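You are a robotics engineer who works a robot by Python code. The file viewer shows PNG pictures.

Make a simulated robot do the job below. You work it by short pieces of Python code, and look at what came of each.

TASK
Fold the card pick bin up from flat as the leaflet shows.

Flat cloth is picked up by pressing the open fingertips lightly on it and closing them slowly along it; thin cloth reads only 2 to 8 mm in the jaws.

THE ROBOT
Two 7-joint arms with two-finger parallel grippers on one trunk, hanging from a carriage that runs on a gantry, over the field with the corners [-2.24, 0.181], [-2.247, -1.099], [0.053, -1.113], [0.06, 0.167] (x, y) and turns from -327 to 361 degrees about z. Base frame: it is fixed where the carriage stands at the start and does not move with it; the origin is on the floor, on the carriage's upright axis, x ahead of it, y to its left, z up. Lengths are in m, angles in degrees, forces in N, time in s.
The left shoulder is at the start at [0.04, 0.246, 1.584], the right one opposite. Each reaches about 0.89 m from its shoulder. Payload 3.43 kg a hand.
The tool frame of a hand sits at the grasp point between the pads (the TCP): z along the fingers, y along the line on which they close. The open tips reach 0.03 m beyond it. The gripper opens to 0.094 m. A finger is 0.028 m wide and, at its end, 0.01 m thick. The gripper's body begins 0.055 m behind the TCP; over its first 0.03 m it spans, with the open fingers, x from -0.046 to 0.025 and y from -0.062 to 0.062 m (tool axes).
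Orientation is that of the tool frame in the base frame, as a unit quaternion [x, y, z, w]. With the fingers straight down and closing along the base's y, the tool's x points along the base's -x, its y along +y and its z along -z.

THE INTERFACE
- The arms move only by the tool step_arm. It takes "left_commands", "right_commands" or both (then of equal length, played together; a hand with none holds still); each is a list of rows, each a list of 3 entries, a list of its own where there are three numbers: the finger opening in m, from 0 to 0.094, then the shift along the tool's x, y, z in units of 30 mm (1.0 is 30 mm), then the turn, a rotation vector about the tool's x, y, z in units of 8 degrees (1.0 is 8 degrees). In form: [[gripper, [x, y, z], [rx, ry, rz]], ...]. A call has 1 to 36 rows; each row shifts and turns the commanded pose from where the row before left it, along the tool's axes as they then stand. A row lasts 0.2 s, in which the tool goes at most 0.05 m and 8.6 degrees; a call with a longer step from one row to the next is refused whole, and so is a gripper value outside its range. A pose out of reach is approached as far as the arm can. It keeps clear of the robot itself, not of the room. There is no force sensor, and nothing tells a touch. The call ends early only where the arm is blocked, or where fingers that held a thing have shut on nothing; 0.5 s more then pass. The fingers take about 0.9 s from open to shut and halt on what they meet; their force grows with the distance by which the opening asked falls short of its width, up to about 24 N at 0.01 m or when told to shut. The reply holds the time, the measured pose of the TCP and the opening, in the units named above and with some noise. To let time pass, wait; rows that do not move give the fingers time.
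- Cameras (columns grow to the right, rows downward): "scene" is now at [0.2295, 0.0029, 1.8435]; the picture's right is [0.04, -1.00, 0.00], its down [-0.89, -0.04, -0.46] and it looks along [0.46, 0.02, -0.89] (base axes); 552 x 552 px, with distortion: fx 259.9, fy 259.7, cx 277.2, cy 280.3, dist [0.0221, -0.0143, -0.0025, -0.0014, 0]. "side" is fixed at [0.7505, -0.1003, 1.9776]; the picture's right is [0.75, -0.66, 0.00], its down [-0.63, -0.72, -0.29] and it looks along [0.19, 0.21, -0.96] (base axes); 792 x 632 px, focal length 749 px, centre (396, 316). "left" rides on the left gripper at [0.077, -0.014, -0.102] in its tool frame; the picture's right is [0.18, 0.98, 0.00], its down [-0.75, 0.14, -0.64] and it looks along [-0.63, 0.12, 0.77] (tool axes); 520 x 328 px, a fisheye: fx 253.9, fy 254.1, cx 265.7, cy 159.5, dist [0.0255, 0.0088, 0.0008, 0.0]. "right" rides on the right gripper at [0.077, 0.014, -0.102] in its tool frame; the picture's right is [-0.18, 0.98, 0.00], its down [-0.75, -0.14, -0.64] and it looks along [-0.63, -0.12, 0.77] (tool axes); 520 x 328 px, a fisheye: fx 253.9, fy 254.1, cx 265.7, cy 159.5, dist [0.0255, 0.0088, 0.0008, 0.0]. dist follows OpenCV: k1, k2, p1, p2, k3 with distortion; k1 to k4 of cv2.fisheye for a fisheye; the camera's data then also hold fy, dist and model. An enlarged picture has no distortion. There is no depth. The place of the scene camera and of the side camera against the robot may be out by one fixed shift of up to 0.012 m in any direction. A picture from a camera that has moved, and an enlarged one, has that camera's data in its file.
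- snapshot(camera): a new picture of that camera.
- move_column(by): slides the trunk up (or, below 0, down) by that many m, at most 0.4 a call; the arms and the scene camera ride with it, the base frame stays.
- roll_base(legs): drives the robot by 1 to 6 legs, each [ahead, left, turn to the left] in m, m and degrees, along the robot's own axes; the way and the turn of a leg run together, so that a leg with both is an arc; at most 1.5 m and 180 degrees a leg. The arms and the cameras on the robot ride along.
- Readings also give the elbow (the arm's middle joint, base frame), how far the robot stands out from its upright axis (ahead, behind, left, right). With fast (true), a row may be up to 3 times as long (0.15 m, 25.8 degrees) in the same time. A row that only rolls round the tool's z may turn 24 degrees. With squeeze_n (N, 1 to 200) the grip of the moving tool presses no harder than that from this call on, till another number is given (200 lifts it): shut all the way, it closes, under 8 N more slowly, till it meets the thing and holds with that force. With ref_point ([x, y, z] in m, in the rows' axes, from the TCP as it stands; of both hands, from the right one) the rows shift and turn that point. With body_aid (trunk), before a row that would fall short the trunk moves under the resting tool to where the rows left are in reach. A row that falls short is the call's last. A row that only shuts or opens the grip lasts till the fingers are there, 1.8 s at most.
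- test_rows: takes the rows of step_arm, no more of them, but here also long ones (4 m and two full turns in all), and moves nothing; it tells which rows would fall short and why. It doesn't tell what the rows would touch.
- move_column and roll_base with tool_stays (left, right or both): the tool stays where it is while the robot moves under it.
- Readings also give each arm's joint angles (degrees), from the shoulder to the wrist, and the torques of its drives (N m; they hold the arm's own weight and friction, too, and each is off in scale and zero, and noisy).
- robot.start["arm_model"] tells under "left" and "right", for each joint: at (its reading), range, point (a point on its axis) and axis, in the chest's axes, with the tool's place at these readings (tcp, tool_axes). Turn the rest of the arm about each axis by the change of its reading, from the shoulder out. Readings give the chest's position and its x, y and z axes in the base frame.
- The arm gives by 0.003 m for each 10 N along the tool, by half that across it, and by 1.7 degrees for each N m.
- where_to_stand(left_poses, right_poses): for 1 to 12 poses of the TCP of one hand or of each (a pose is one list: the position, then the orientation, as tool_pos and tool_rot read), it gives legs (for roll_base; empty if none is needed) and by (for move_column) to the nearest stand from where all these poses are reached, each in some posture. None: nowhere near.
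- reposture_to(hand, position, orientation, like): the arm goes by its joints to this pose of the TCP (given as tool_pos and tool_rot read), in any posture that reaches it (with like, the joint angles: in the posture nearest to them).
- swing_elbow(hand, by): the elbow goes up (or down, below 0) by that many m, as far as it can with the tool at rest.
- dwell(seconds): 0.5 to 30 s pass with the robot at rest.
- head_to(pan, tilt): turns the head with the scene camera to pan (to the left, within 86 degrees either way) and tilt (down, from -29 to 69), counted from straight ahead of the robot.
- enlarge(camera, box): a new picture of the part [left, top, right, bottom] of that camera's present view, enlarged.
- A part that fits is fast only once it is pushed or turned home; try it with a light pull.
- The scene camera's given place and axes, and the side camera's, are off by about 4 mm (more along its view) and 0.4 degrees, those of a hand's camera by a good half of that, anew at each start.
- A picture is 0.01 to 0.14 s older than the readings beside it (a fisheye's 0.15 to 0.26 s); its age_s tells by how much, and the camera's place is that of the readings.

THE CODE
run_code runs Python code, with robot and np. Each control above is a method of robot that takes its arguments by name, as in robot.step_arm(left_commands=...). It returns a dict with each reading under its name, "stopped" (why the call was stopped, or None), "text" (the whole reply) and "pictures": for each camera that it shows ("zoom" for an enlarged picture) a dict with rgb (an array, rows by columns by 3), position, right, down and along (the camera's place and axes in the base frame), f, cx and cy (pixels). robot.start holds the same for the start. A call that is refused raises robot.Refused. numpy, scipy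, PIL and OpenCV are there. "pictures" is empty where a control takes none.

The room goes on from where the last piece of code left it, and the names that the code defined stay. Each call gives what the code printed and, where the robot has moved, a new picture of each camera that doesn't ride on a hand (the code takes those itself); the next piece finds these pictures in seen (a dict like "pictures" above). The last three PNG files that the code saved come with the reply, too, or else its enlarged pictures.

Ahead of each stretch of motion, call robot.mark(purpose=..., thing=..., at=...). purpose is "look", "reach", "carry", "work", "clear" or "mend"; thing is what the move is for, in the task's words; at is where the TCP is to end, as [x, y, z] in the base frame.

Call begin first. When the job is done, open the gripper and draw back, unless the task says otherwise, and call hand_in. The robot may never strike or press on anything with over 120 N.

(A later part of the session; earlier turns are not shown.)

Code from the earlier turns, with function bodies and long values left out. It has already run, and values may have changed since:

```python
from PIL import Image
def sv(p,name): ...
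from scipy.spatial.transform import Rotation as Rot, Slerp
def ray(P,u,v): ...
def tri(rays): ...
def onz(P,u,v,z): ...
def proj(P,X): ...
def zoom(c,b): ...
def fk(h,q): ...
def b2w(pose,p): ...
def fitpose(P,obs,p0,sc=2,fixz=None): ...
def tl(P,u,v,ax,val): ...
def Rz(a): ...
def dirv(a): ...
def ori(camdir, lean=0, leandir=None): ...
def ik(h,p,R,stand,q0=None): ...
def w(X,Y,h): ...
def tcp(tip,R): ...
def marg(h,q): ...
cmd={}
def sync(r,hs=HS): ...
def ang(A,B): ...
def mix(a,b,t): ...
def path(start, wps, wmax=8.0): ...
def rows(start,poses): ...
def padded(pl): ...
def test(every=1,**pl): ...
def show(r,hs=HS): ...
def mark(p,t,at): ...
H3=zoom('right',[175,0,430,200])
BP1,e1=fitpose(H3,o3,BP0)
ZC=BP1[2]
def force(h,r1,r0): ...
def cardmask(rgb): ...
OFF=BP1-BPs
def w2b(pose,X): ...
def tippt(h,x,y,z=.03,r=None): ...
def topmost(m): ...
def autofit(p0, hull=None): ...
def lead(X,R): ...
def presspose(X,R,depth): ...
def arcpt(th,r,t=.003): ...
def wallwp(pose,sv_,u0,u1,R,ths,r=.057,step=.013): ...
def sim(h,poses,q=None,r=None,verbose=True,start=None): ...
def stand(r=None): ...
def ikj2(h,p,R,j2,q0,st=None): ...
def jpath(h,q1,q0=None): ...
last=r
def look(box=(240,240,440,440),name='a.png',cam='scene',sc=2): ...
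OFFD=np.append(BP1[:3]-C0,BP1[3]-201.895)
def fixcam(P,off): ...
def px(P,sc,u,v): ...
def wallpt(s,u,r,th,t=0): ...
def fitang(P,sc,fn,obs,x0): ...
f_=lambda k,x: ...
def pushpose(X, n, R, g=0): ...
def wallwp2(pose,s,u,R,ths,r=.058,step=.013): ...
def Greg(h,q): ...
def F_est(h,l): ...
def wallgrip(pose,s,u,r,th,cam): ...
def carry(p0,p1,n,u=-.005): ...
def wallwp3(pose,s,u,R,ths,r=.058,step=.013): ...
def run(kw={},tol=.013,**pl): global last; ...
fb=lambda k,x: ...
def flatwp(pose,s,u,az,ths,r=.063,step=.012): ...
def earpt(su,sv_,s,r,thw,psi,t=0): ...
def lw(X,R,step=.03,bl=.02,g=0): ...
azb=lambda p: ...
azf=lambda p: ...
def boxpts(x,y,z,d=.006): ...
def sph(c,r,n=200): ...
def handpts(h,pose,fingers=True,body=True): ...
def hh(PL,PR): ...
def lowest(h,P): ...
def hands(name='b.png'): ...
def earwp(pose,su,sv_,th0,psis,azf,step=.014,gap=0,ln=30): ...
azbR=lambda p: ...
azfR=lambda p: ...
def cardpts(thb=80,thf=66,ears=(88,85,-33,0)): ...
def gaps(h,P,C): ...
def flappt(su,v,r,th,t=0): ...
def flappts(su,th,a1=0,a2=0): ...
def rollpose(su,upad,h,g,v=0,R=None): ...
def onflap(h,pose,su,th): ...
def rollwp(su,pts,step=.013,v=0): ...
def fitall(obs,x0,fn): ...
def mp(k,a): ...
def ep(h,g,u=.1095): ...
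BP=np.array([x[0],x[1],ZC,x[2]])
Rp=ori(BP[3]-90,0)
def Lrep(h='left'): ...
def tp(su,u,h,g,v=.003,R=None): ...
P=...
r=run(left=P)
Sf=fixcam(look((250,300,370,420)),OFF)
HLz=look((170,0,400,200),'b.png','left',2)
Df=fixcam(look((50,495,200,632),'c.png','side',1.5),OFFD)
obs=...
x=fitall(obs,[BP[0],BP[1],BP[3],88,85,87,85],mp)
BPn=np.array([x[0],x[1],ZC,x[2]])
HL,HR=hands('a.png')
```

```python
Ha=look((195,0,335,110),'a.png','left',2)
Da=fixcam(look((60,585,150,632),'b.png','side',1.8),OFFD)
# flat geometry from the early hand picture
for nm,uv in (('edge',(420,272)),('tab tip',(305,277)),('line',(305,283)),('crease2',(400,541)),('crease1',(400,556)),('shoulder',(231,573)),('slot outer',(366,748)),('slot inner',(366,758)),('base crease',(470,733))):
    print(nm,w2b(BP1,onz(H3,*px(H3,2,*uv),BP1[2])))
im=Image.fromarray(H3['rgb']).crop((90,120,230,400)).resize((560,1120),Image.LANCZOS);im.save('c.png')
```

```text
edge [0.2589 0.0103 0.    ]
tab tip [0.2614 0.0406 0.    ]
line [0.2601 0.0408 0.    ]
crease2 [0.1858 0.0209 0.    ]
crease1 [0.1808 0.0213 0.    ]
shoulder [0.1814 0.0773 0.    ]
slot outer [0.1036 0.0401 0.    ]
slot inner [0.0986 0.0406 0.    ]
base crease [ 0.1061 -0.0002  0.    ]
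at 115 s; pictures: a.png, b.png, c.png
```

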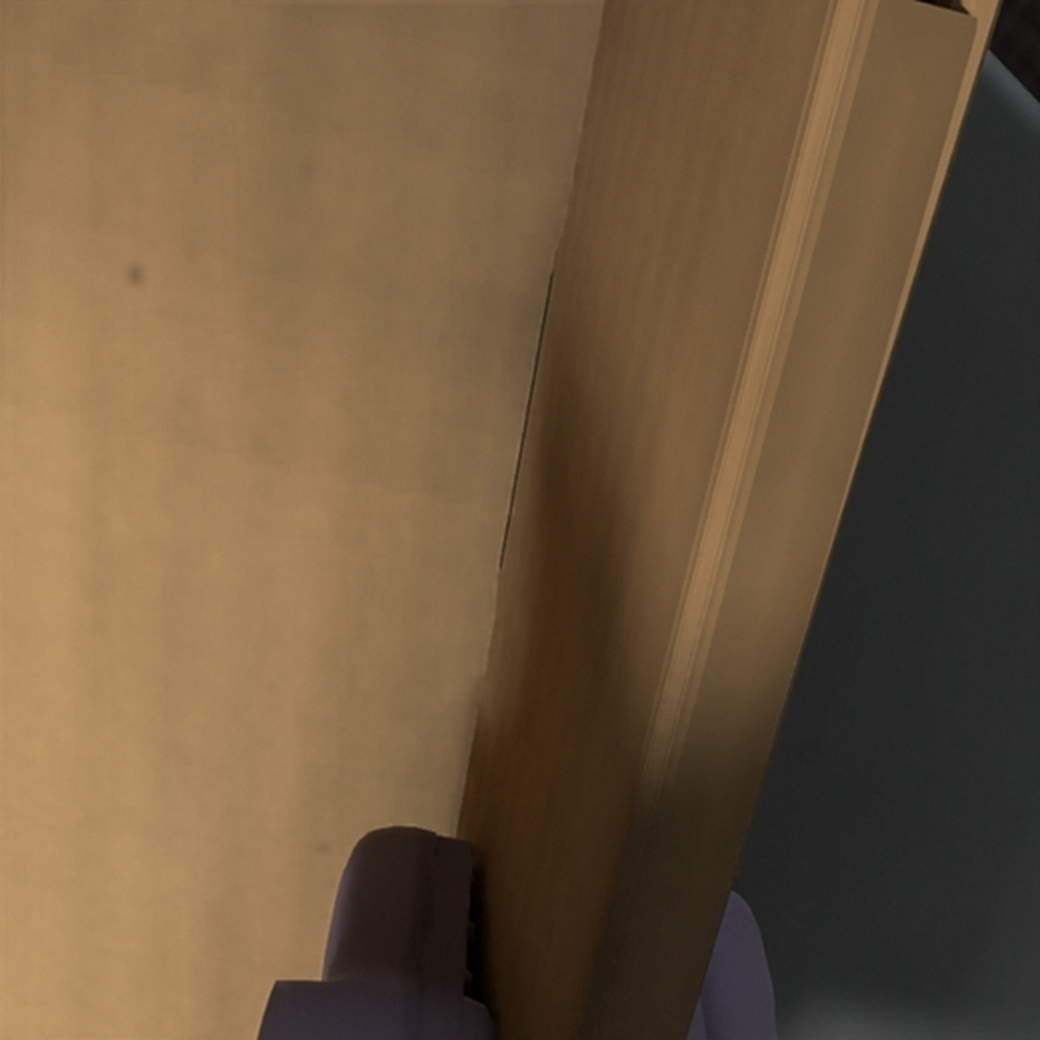

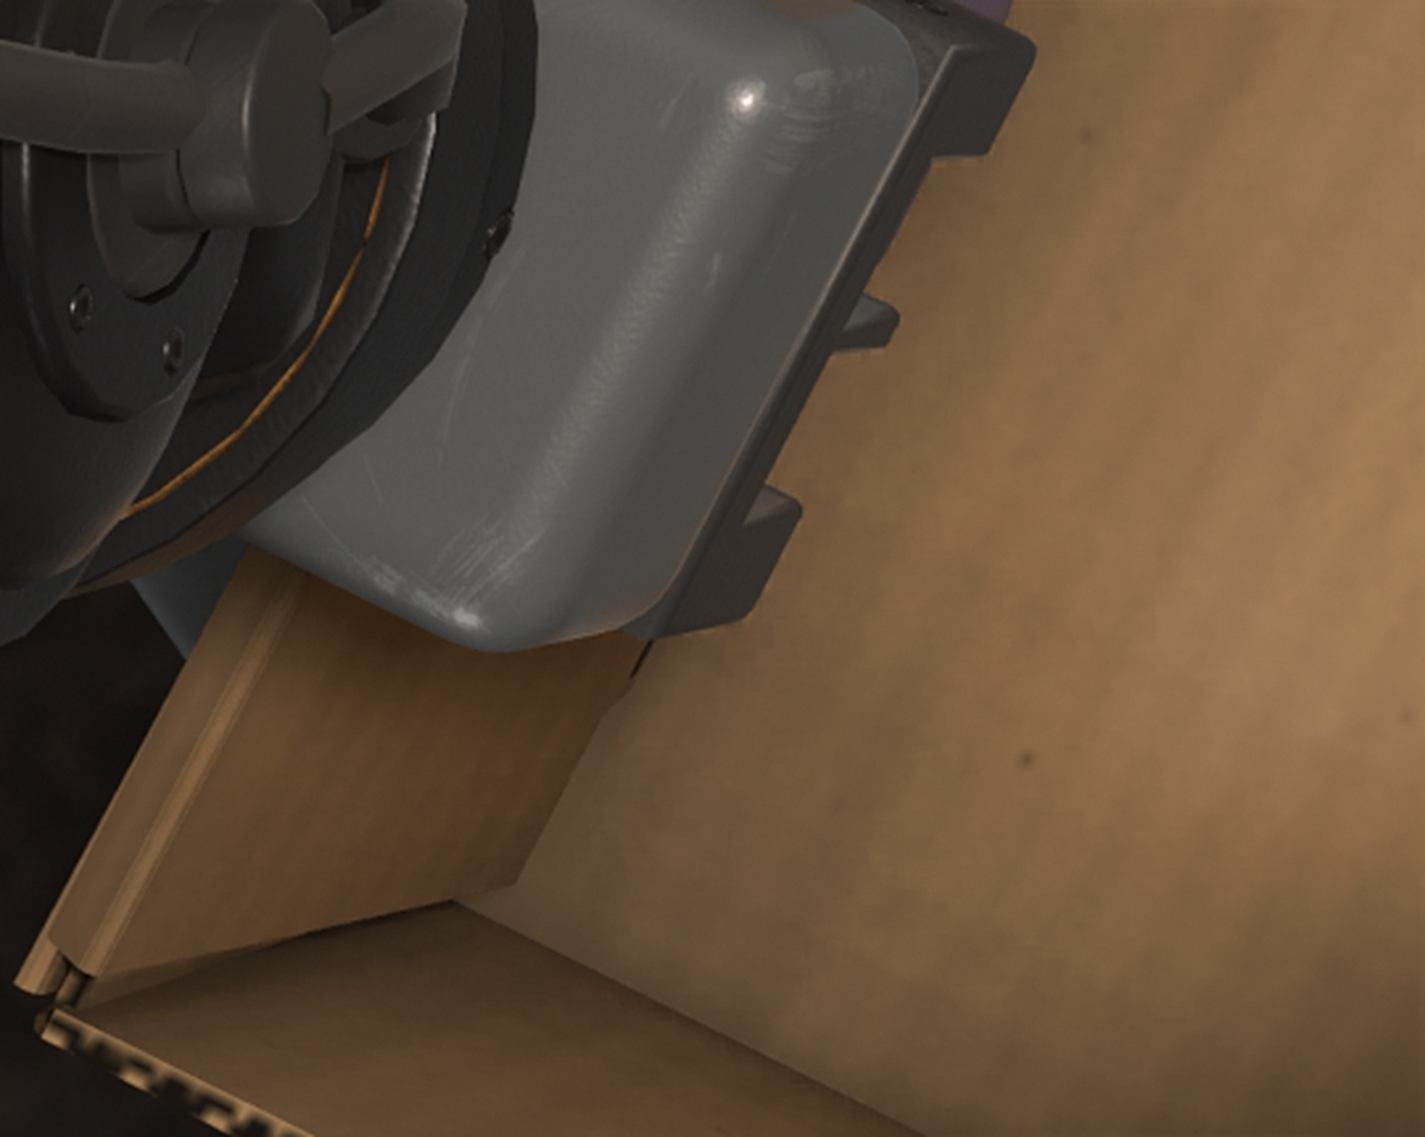

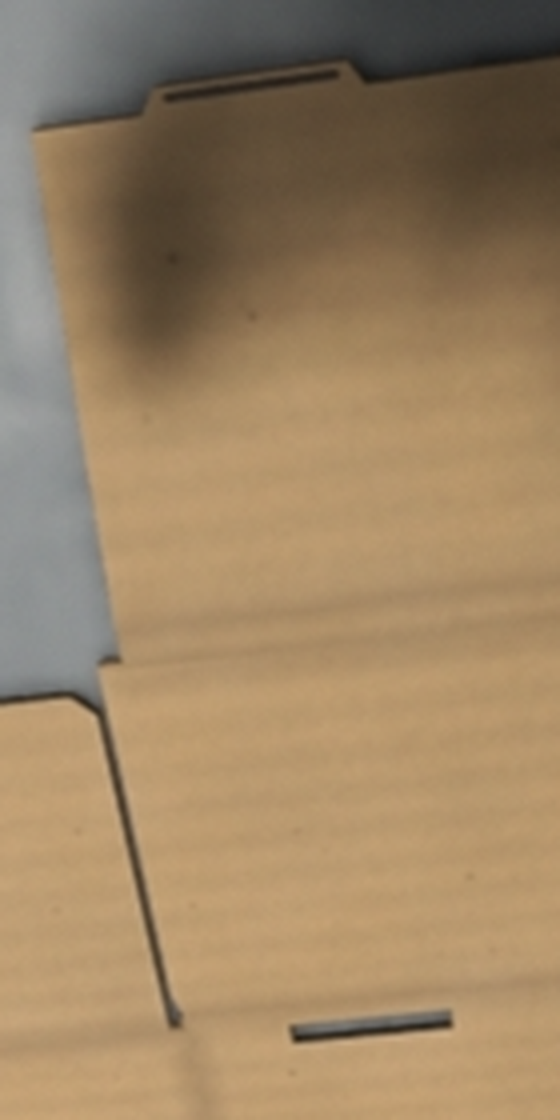

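```python
for nm,a,b in(('line end',(552,272),(633,677)),('dot',(135,273),(1026,759)),('dot2',(322,847),(1087,133))):
    p1,e1=tri([ray(Ha,*px(Ha,2,*a)),ray(Da,*px(Da,1.8,*b))]);print(nm,w2b(BPn,p1),round(e1,4))
p1,e1=tri([ray(HLz,*px(HLz,2,468,69)),ray(Da,*px(Da,1.8,515,883))]);print('foot',w2b(BPn,p1),e1)
for nm,a,b in(('round start',(598,64),(97,975)),('strip inner',(620,68),(78,968)),('strip outer',(674,84),(50,945))):
    p1,e1=tri([ray(HLz,*px(HLz,2,*a)),ray(Da,*px(Da,1.8,*b))]);print(nm,w2b(BPn,p1),round(e1,4))
```

```text
line end [-0.0974 -0.0536  0.0011] 0.0007
dot [-0.0635 -0.0465 -0.0036] 0.0007
dot2 [-0.0843  0.0015 -0.0024] 0.0006
foot [-0.0982 -0.0722  0.0015] 0.0008291506849197213
round start [-0.1038 -0.0753  0.0734] 0.0008
strip inner [-0.1052 -0.0753  0.0743] 0.0007
strip outer [-0.1091 -0.0752  0.0723] 0.001
at 115 s; pictures: none, as the robot has not moved
```

```python
BP=BPn.copy();U,Vv=dirv(BP[3]),dirv(BP[3]+90);Rp=ori(BP[3]-90,0)
def lp(su,u,v,hlow,al,g):
    R=ori(BP[3]-90,al,BP[3]+90);return (tcp(b2w(BP,[su*u,v,hlow+.0135*abs(np.sin(np.radians(al)))]),R),R,g)
print('cmd tip',w2b(BP,cmd['left'][0]+cmd['left'][1][:,2]*.03));Lrep()
# the small box's lower far corner in the tool frame, from the side picture
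Rm=Rot.from_quat(last['left_tool_rot']).as_matrix();pm=np.array(last['left_tool_pos'])
for uv in((490,288),(440,392)):
    o_,d_=ray(Df,*px(Df,1.5,*uv));o_=Rm.T@(o_-pm);d_=Rm.T@d_;print([o_+d_*(y-o_[1])/d_[1] for y in(-.014,-.017)])
for sgn,vt in((1,-.024),(-1,.03)):
    al=25 if sgn>0 else -33
    P=path(cmd['left'],[(*lp(-1,.104,.002,.022,0,.019),.01),(*lp(-1,.104,vt,.018,al,.019),.012),(*lp(-1,.104,vt,.005,al,.019),.004)])
    test(left=P);print(sim('left',P,verbose=False)[-1].round(0));hh(P,[cmd['right']])
```

```text
cmd tip [-0.1064  0.0014  0.021 ]
left pads [array([-0.1128,  0.0039,  0.0234]), array([-0.0986,  0.0039,  0.0235])]
[array([-0.0408, -0.014 , -0.055 ]), array([-0.0421, -0.017 , -0.0637])]
[array([-0.0206, -0.014 , -0.0527]), array([-0.022 , -0.017 , -0.0614])]
9 rows: every row is in reach
[  65.   -8. -112.   34.  -77.   18.  133.]
hand gap 0.09 at row 1 of 9
10 rows: every row is in reach
[  67.   12. -120.   88.  -40.  -52.  156.]
hand gap 0.09 at row 1 of 10
at 115 s; pictures: scene, side
```

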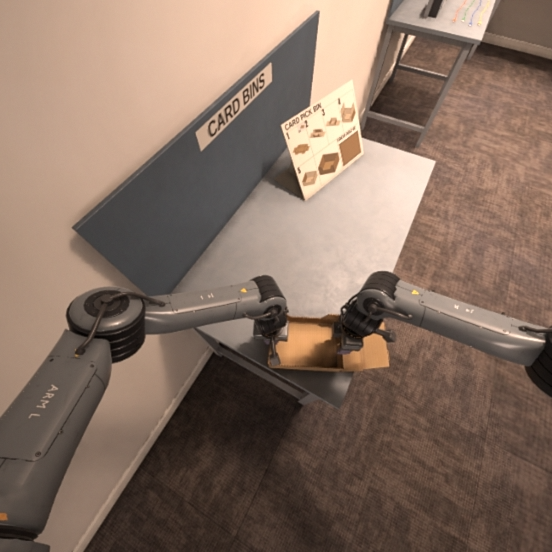

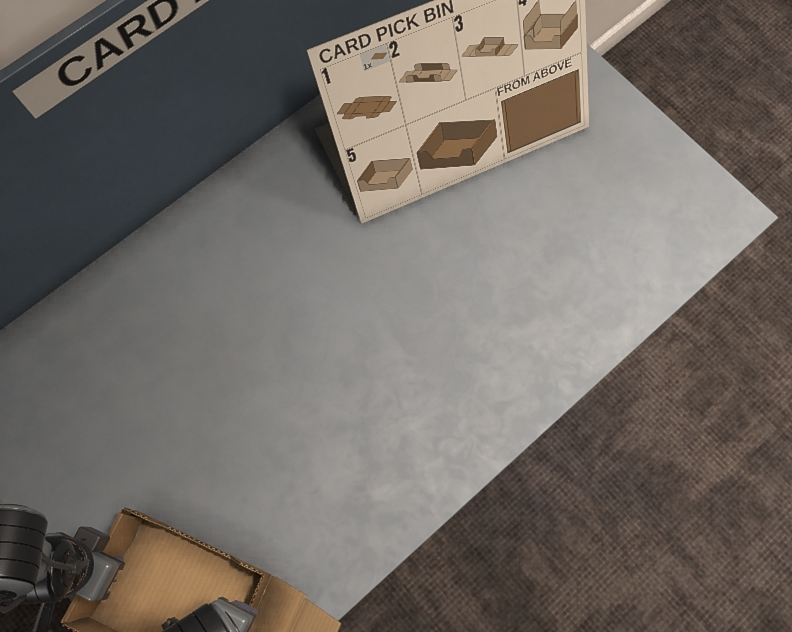

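```python
cl=cmd['left']
P=[(cl[0]+[0,0,.001],cl[1],.019)];P+=path(P[-1],[(*lp(-1,.104,.018,.019,-36,.019),.012,.002),(*lp(-1,.104,.018,.009,-36,.019),.003)])
gaps('left',P,b2w(BP,np.array([wallpt(-1,u,.0725,86) for u in np.arange(-.105,.1,.004)])));test(left=P)
mark('work','left inner wall of the card pick bin',P[-1][0])
r=run(left=P);print('low tip',w2b(BP,tippt('left',.0135,0)),'rail',w2b(BP,tippt('left',.025,0,-.055)))
Sf=fixcam(look((250,300,370,420)),OFF);HL,HR=hands();Df=fixcam(look((50,495,200,632),'c.png','side',1.5),OFFD)
```

```text
left card gap [0.068 0.06  0.052 0.044 0.037 0.029 0.027 0.025 0.024]
9 rows: every row is in reach
t 117.6 stopped None chest [0.0536, -0.0829, 1.4322]
left [0.438, 0.1391, 0.8972] err mm [2.5 0.3 2.7] deg 0.59 grip 0.0201 
   q [61.8, 16.2, -114.0, 91.8, -37.5, -60.6, 147.7] tau [12.67, -1.37, 5.08, 2.06, 0.57, 0.58, -0.06]
   F(uvh) {'left': array([  2.7,   4.1, -13.2]), 'right': array([ -0.9,   0.5, -12.2])}
low tip [-0.1031  0.0092  0.0117] rail [-0.1032 -0.0496  0.0741]
at 118 s; pictures: scene, side, a.png, b.png, c.png
```

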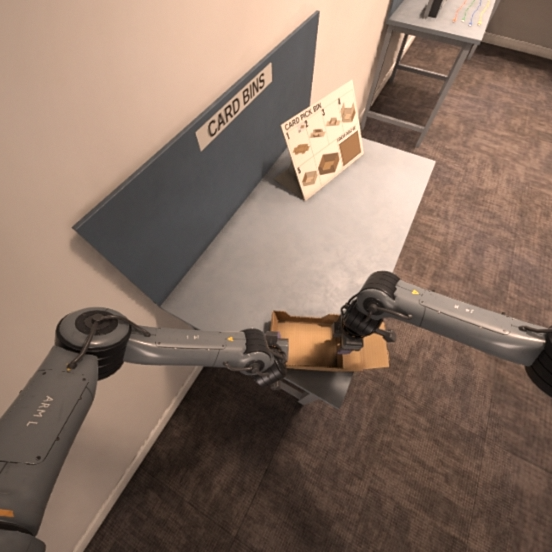

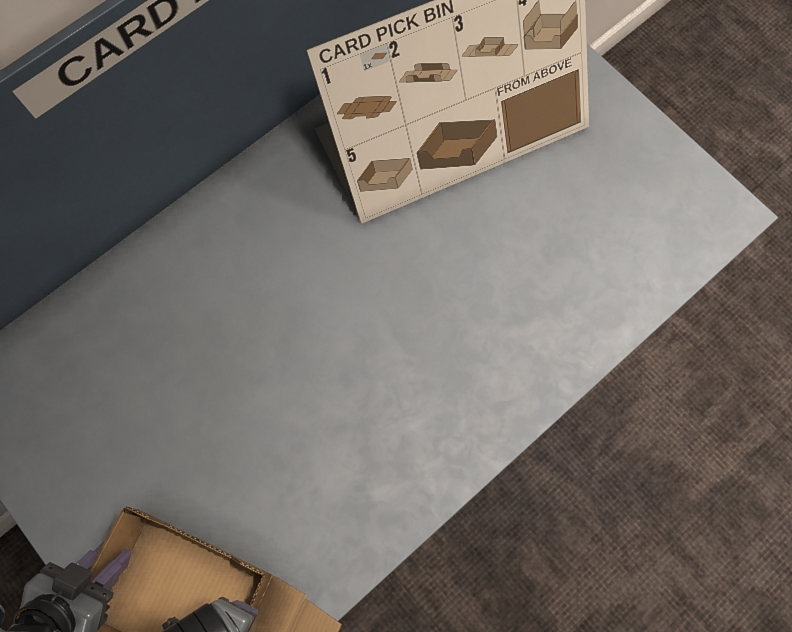

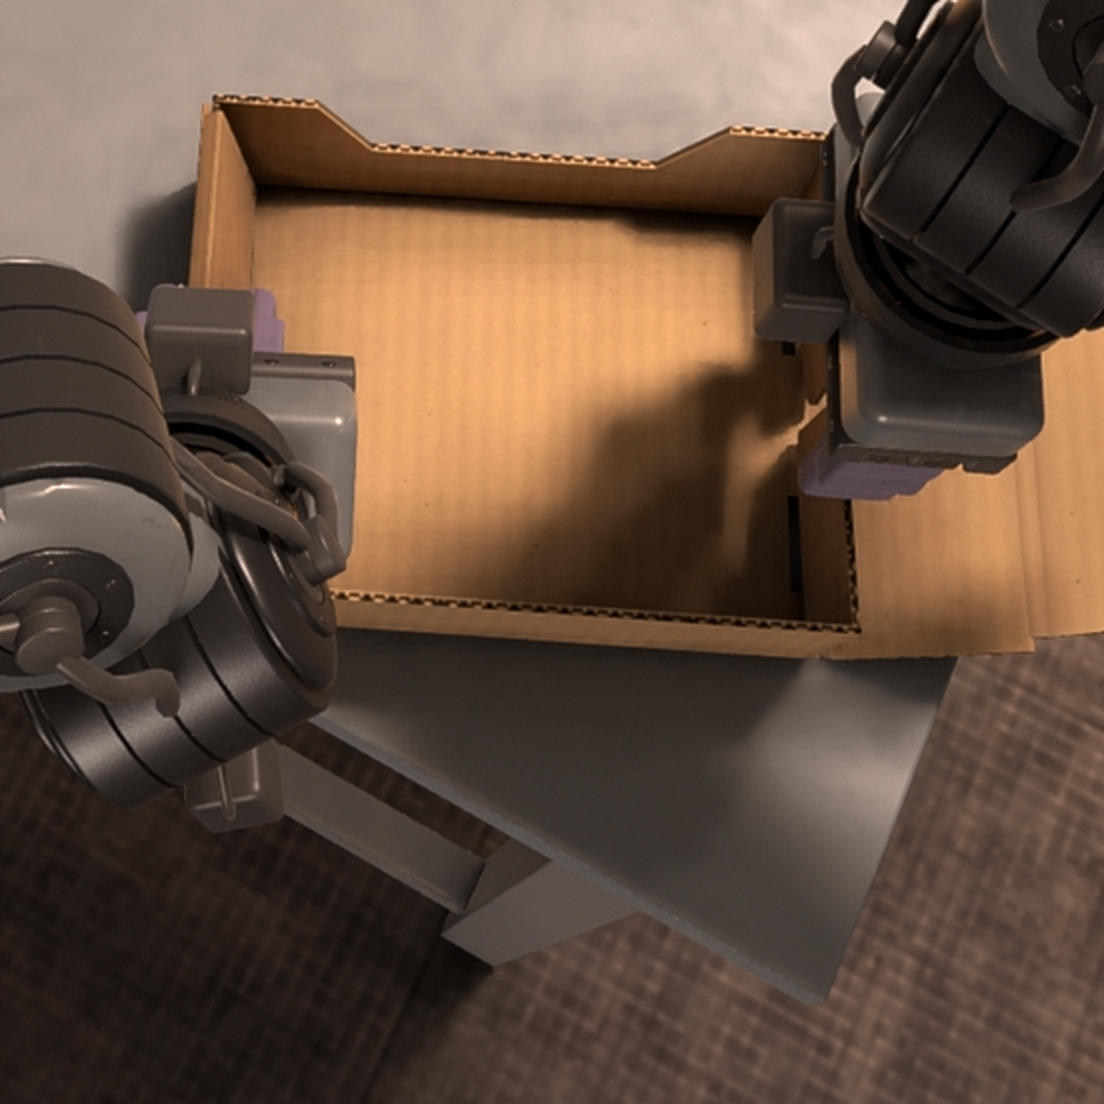

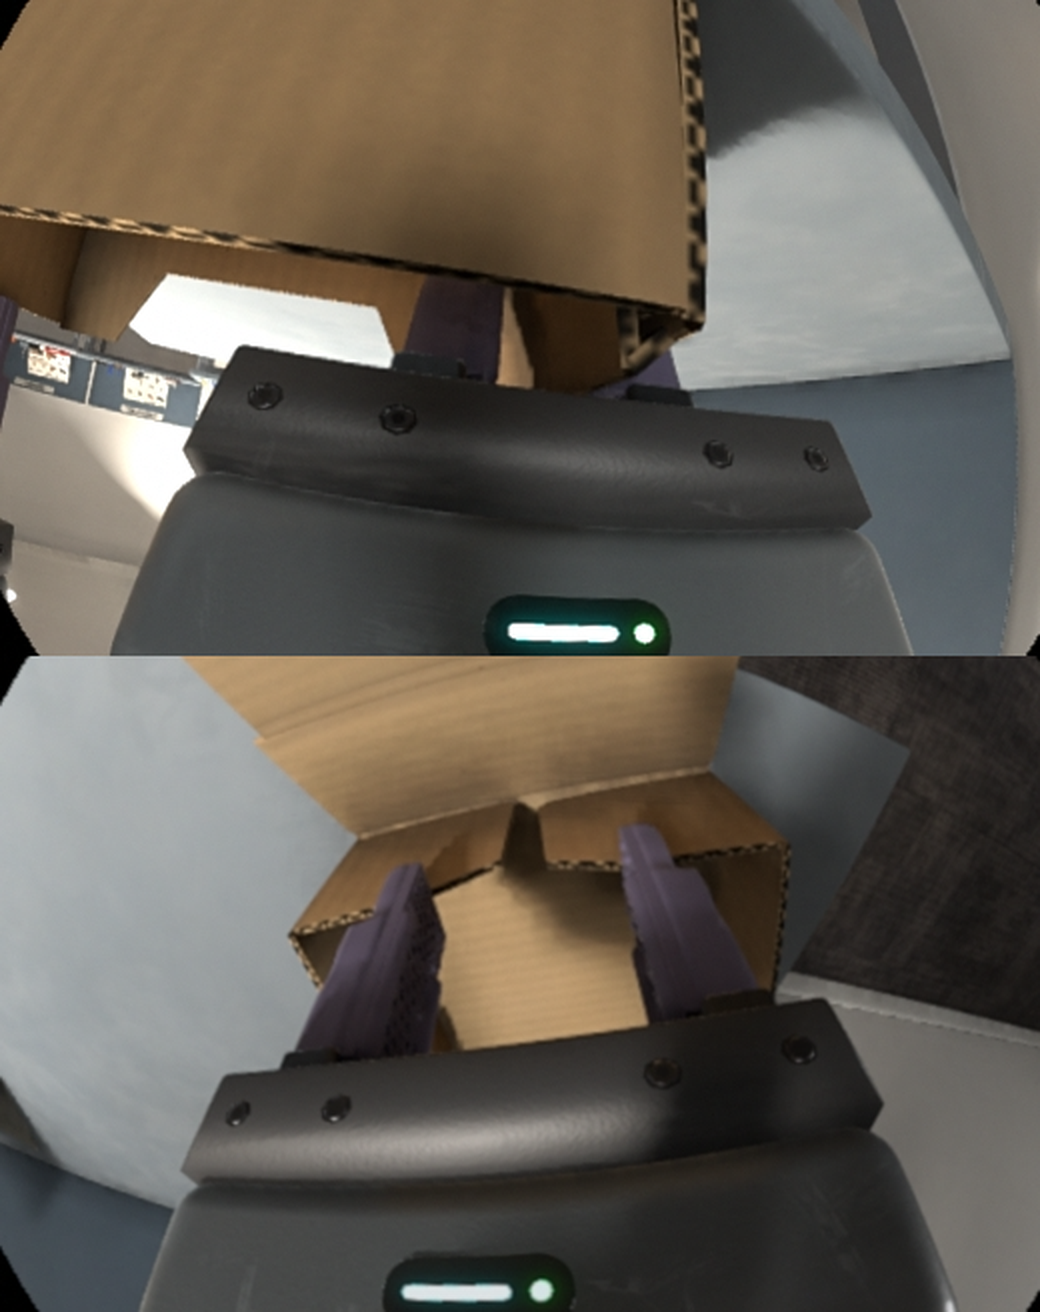

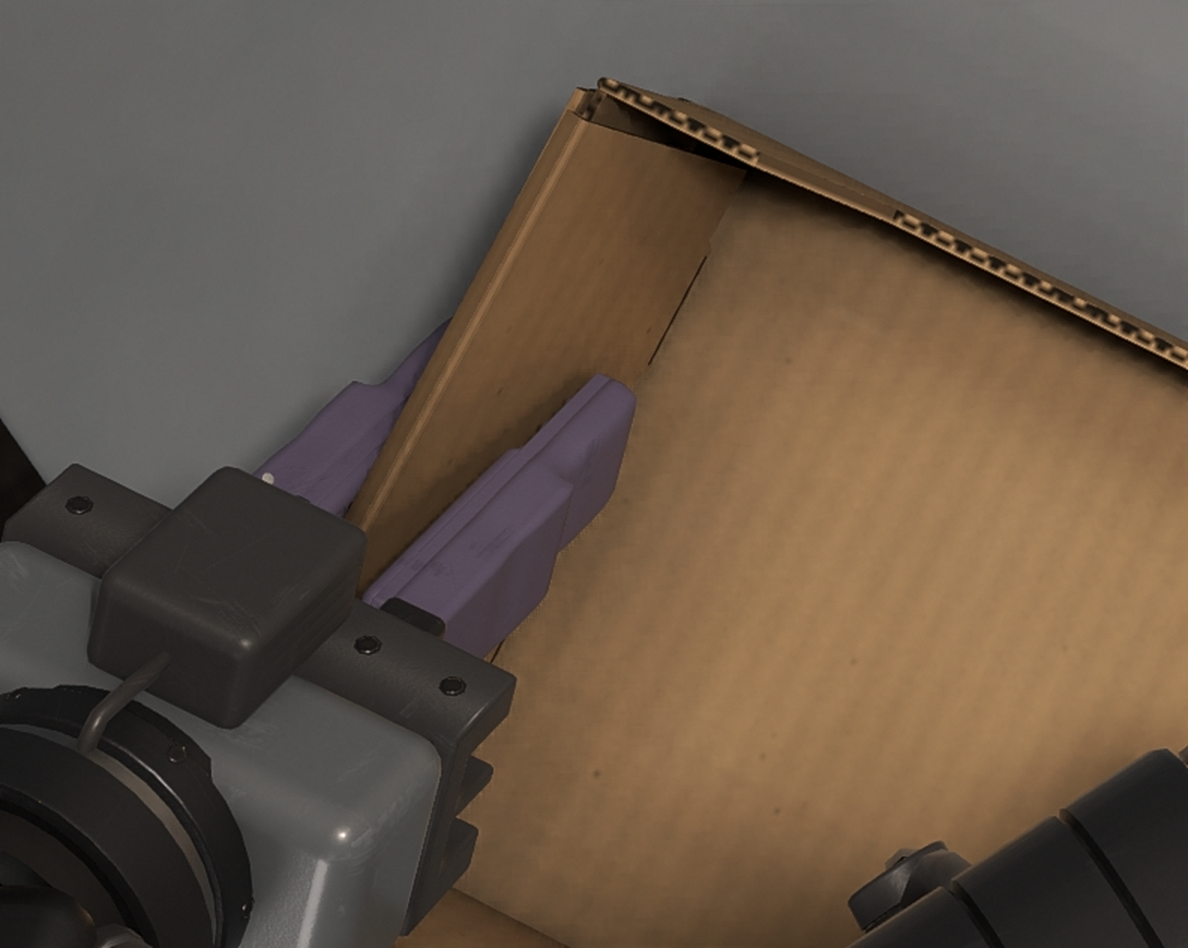

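```python
Ha=look((230,120,370,220),'b.png','left',1.5)
P=[lp(-1,.1045,.018,.009,-36,.014),lp(-1,.1055,.018,.0085,-36,.007),lp(-1,.1065,.018,.008,-36,0),lp(-1,.1075,.018,.007,-36,0),lp(-1,.1075,.018,.006,-36,0),lp(-1,.1075,.018,.006,-36,0)]
mark('work','left inner wall of the card pick bin',P[-1][0])
r=run(left=P);print('low tip',w2b(BP,tippt('left',.0135,0)),'rail',w2b(BP,tippt('left',.025,0,-.055)));print(r['text'].split('head pan')[1])
Hb=look((230,120,370,220),'a.png','left',1.5);Df=fixcam(look((50,495,200,632),'c.png','side',1.5),OFFD)
```

```text
t 119.4 stopped None chest [0.0537, -0.083, 1.4322]
left [0.4357, 0.1426, 0.8971] err mm [1.7 0.6 5.6] deg 0.6 grip 0.0136 
   q [62.0, 16.8, -114.2, 92.1, -36.8, -60.3, 147.3] tau [11.48, -0.95, 3.51, 1.26, 0.39, 0.68, -0.03]
   F(uvh) {'left': array([  2.1,   4.8, -16.9]), 'right': array([ -0.3,   0.5, -11.3])}
low tip [-0.1072  0.0086  0.0116] rail [-0.1075 -0.0502  0.074 ]
, tilt: [2.4, 62.7]
at 120 s; pictures: scene, side, b.png, a.png, c.png
```

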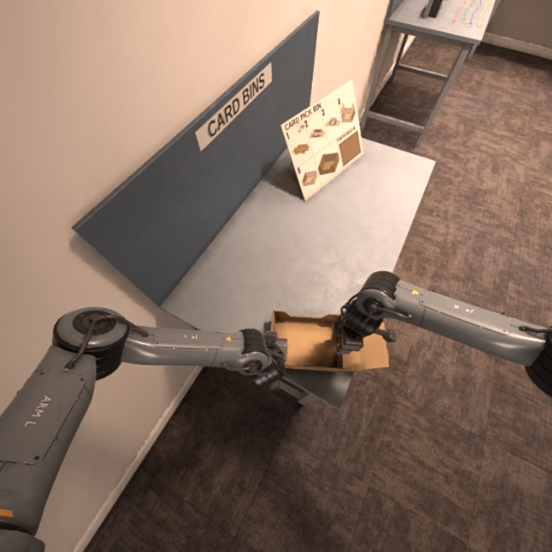

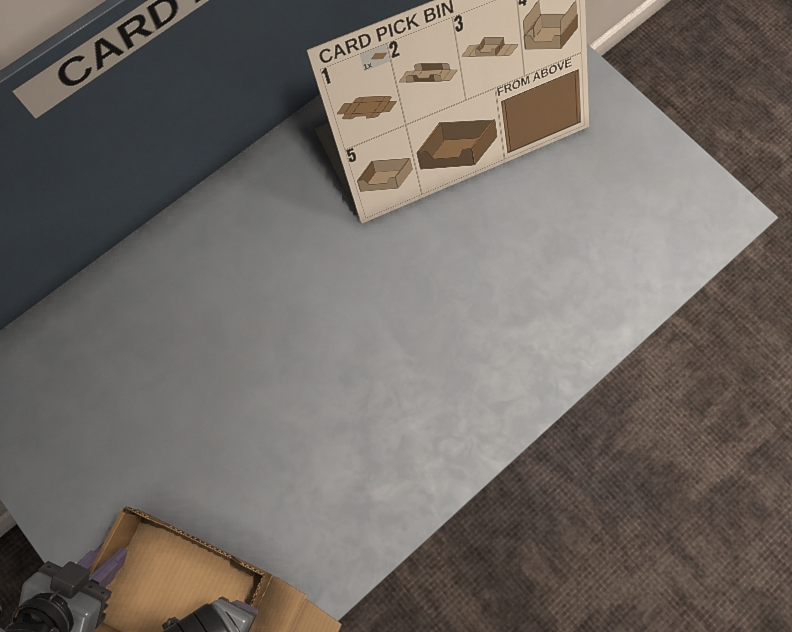

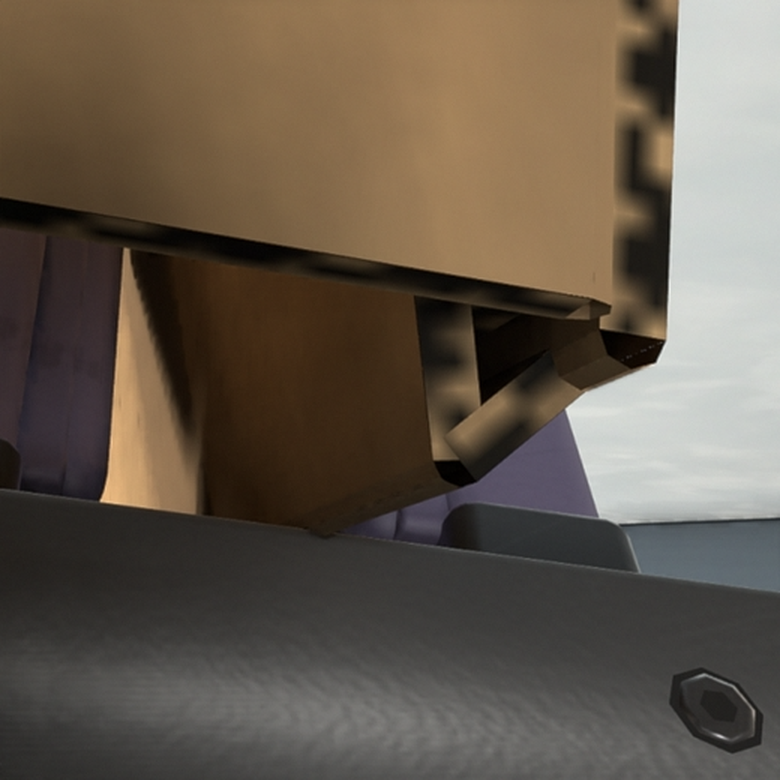

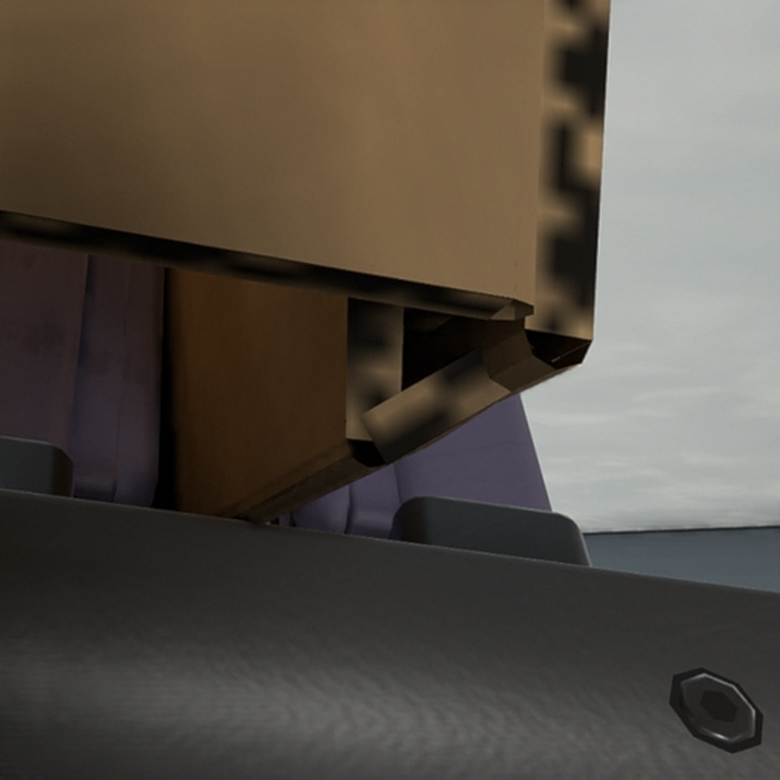

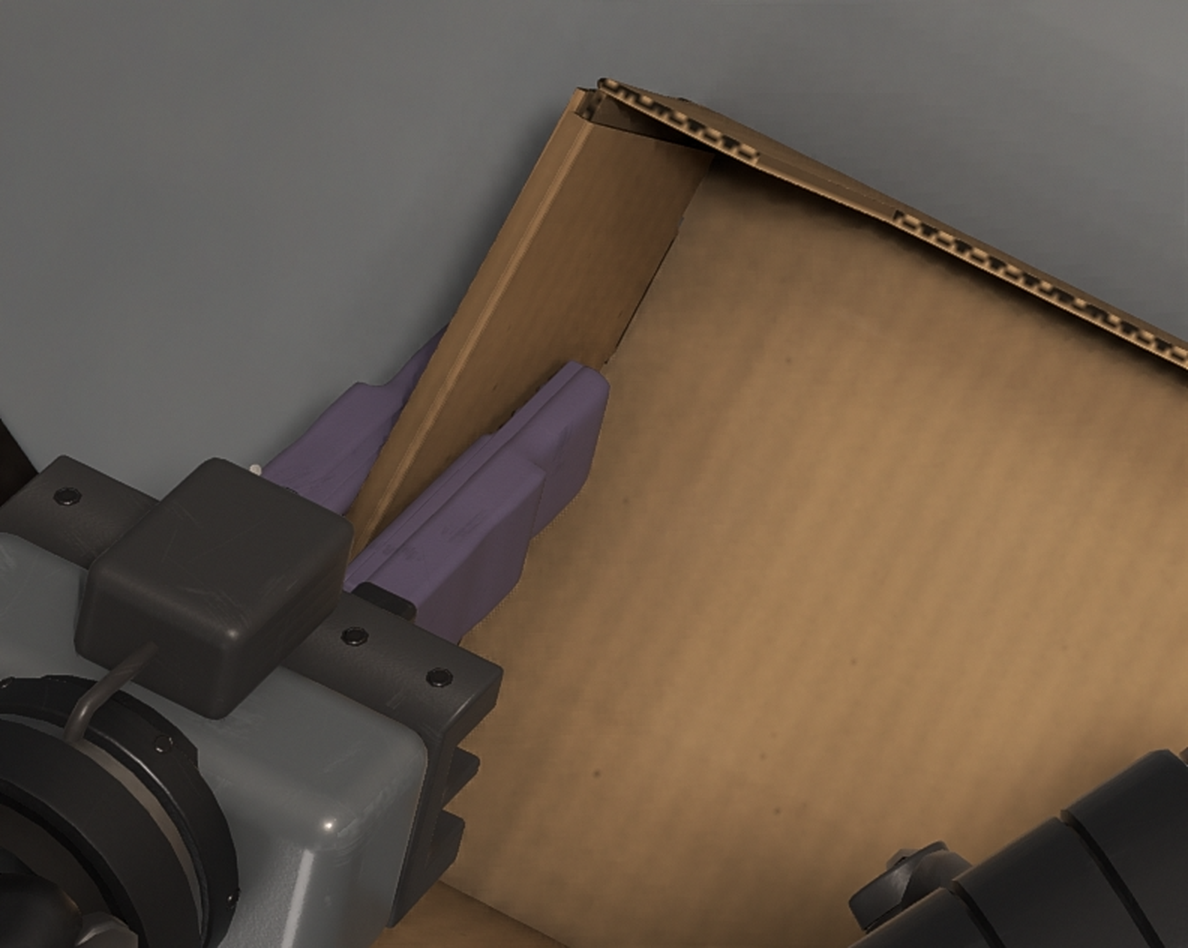

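```python
def onv(P,sc,uv,v):
    o_,d_=ray(P,*px(P,sc,*uv));o_=w2b(BP,o_);d_=Rz(BP[3]).T@d_;return o_+d_*(v-o_[1])/d_[1]
for P_,pts in((Ha,{'h2':(460,456),'h1':(568,372),'inner face top':(433,458),'inner face low':(415,297),'inner back low':(472,307)}),(Hb,{'h2':(374,437),'h1':(493,371),'inner face top':(347,437),'inner face low':(348,298),'inner back low':(403,310)})):
    for k,uv in pts.items(): print(k,onv(P_,1.5,uv,-.0705))
for k,uv in {'outer out top':(593,338),'outer out low':(609,2),'outer in top':(530,332),'outer in low':(545,2),'back wall top':(500,298)}.items(): print(k,onv(Hb,1.5,uv,-.0775))
Dz=fixcam(look((118,520,158,556),'a.png','side',1.5),OFFD)
Hc=look((250,0,400,170),'b.png','left',1.8)
Sz=fixcam(look((262,305,298,341),'c.png'),OFF)
```

```text
h2 [-0.1058 -0.0705  0.0725]
h1 [-0.1101 -0.0705  0.0684]
inner face top [-0.1047 -0.0705  0.0727]
inner face low [-0.1035 -0.0705  0.0663]
inner back low [-0.1059 -0.0705  0.0663]
h2 [-0.1058 -0.0705  0.0723]
h1 [-0.1106 -0.0705  0.0689]
inner face top [-0.1047 -0.0705  0.0725]
inner face low [-0.1043 -0.0705  0.0668]
inner back low [-0.1066 -0.0705  0.0669]
outer out top [-0.1116 -0.0775  0.069 ]
outer out low [-0.1118 -0.0775  0.0555]
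outer in top [-0.1093 -0.0775  0.0692]
outer in low [-0.1092 -0.0775  0.0561]
back wall top [-0.1081 -0.0775  0.0681]
at 120 s; pictures: a.png, b.png, c.png
```

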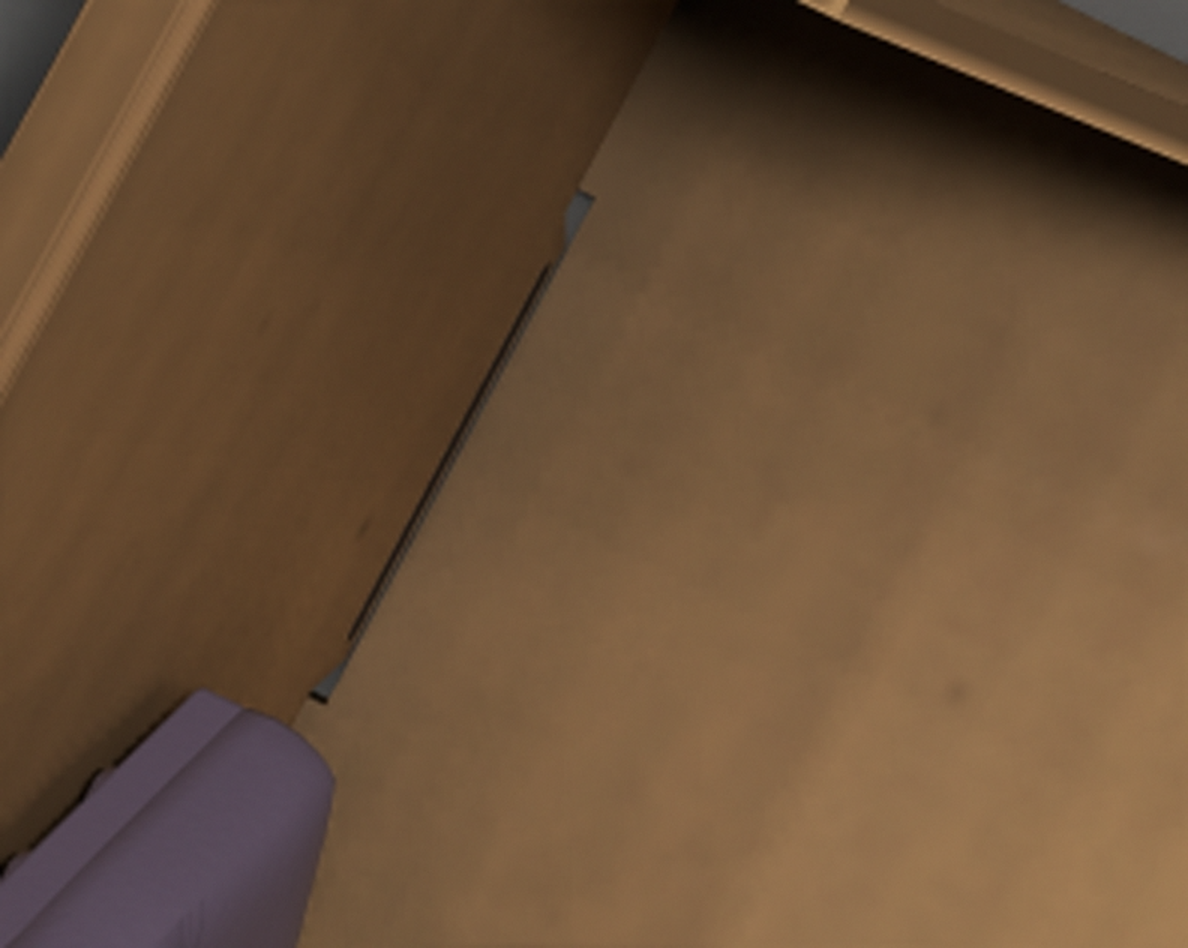

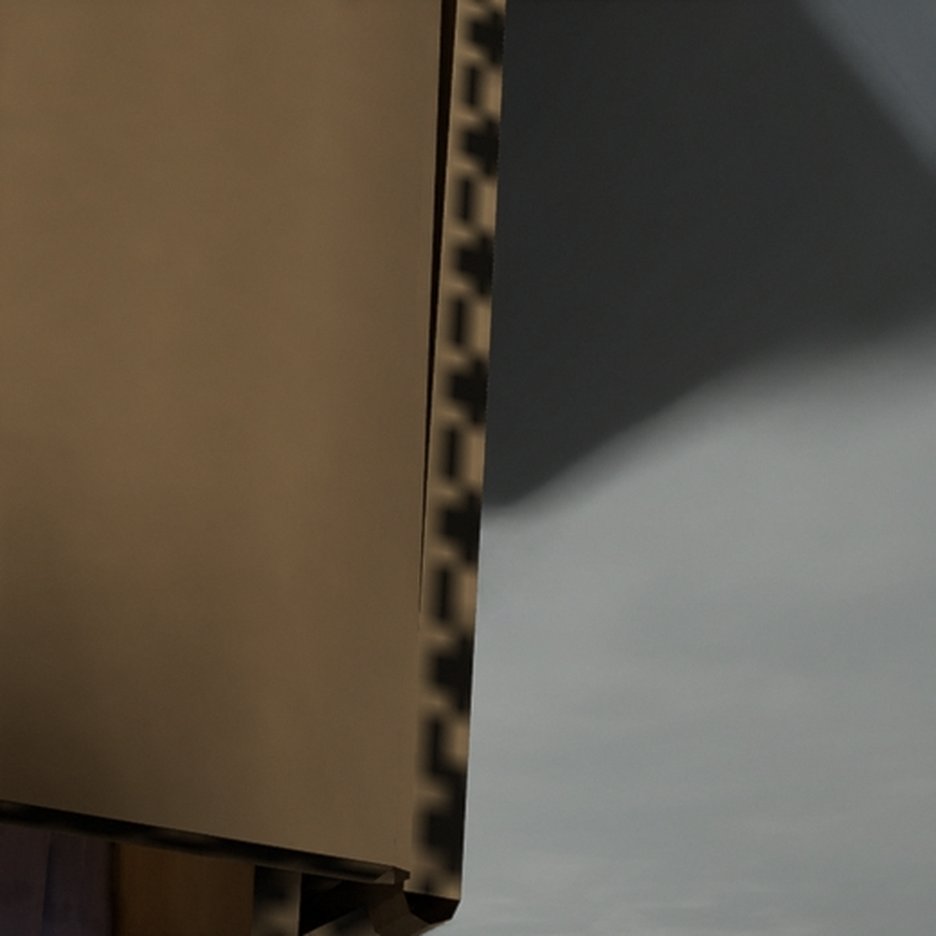

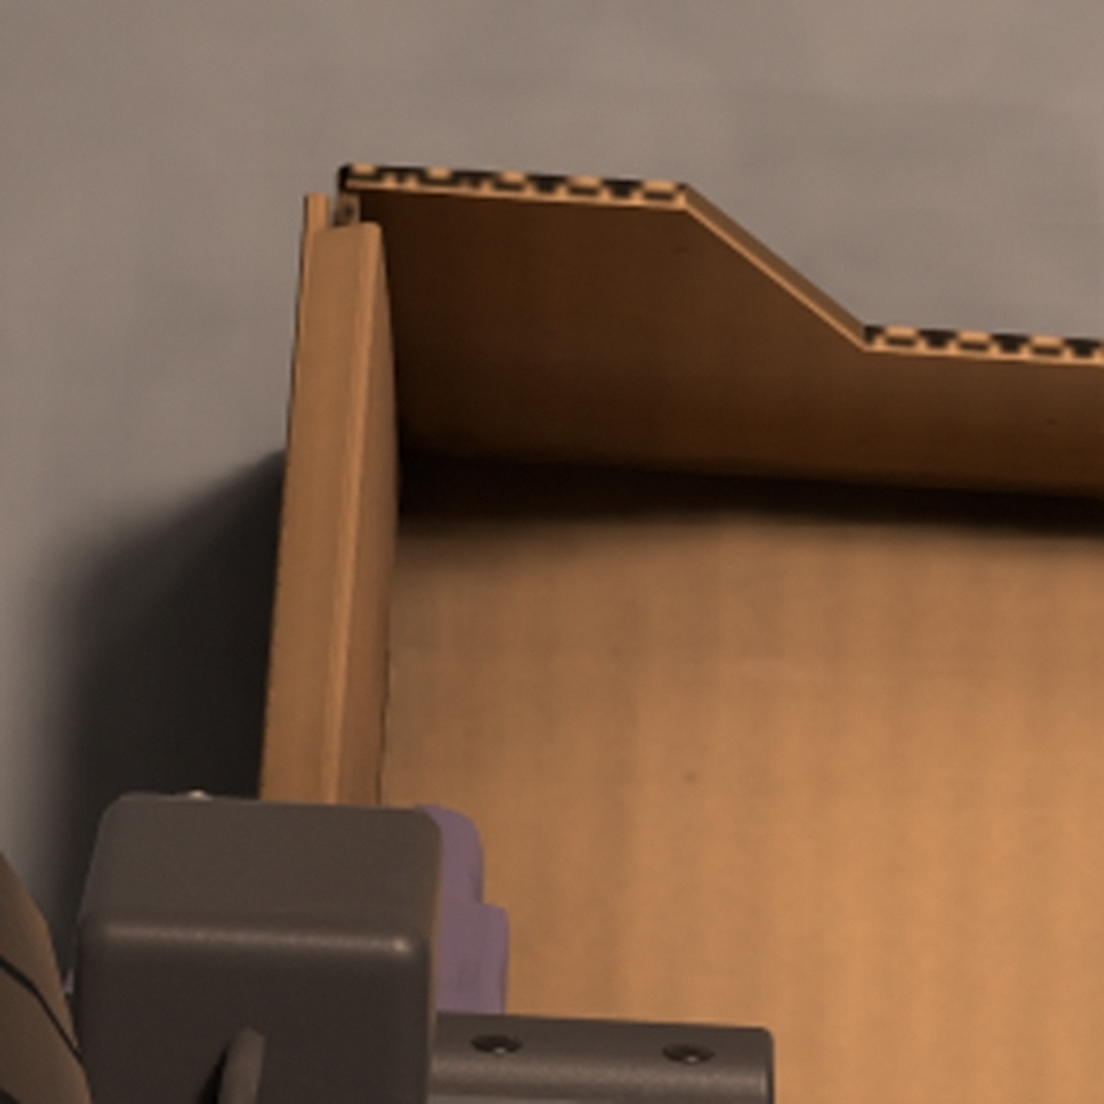

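```python
P=[lp(-1,.1075,.018,.006,-36,0)]*2+[lp(-1,.1075,.018,h,-36,0) for h in(.0045,.003,.0015,0,0)]
mark('work','left inner wall of the card pick bin',P[-1][0])
r=run(left=P,kw=dict(squeeze_n=8));print('low tip',w2b(BP,tippt('left',.0135,0)),'rail',w2b(BP,tippt('left',.025,0,-.055)));print(r['text'].split('head pan')[1],[k for k in r if k not in robot.start])
Hb=look((230,120,370,220),'a.png','left',1.5);Dz=fixcam(look((118,520,158,556),'b.png','side',1.5),OFFD)
```

```text
t 121.7 stopped None chest [0.0537, -0.0827, 1.4322]
left [0.4362, 0.1427, 0.8952] err mm [2.2 0.7 9.7] deg 1.03 grip 0.0137 
   q [61.6, 16.7, -113.9, 91.5, -36.9, -59.9, 147.0] tau [8.84, -1.34, 2.04, -0.39, 0.28, 1.42, -0.06]
   F(uvh) {'left': array([  4. ,   7.8, -26.7]), 'right': array([ -1.1,   0.8, -11.9])}
low tip [-0.1071  0.0089  0.0096] rail [-0.1071 -0.0494  0.0725]
, tilt: [2.4, 62.7] ["left joints allow a turn about the tool's z of"]
at 122 s; pictures: scene, side, a.png, b.png
```

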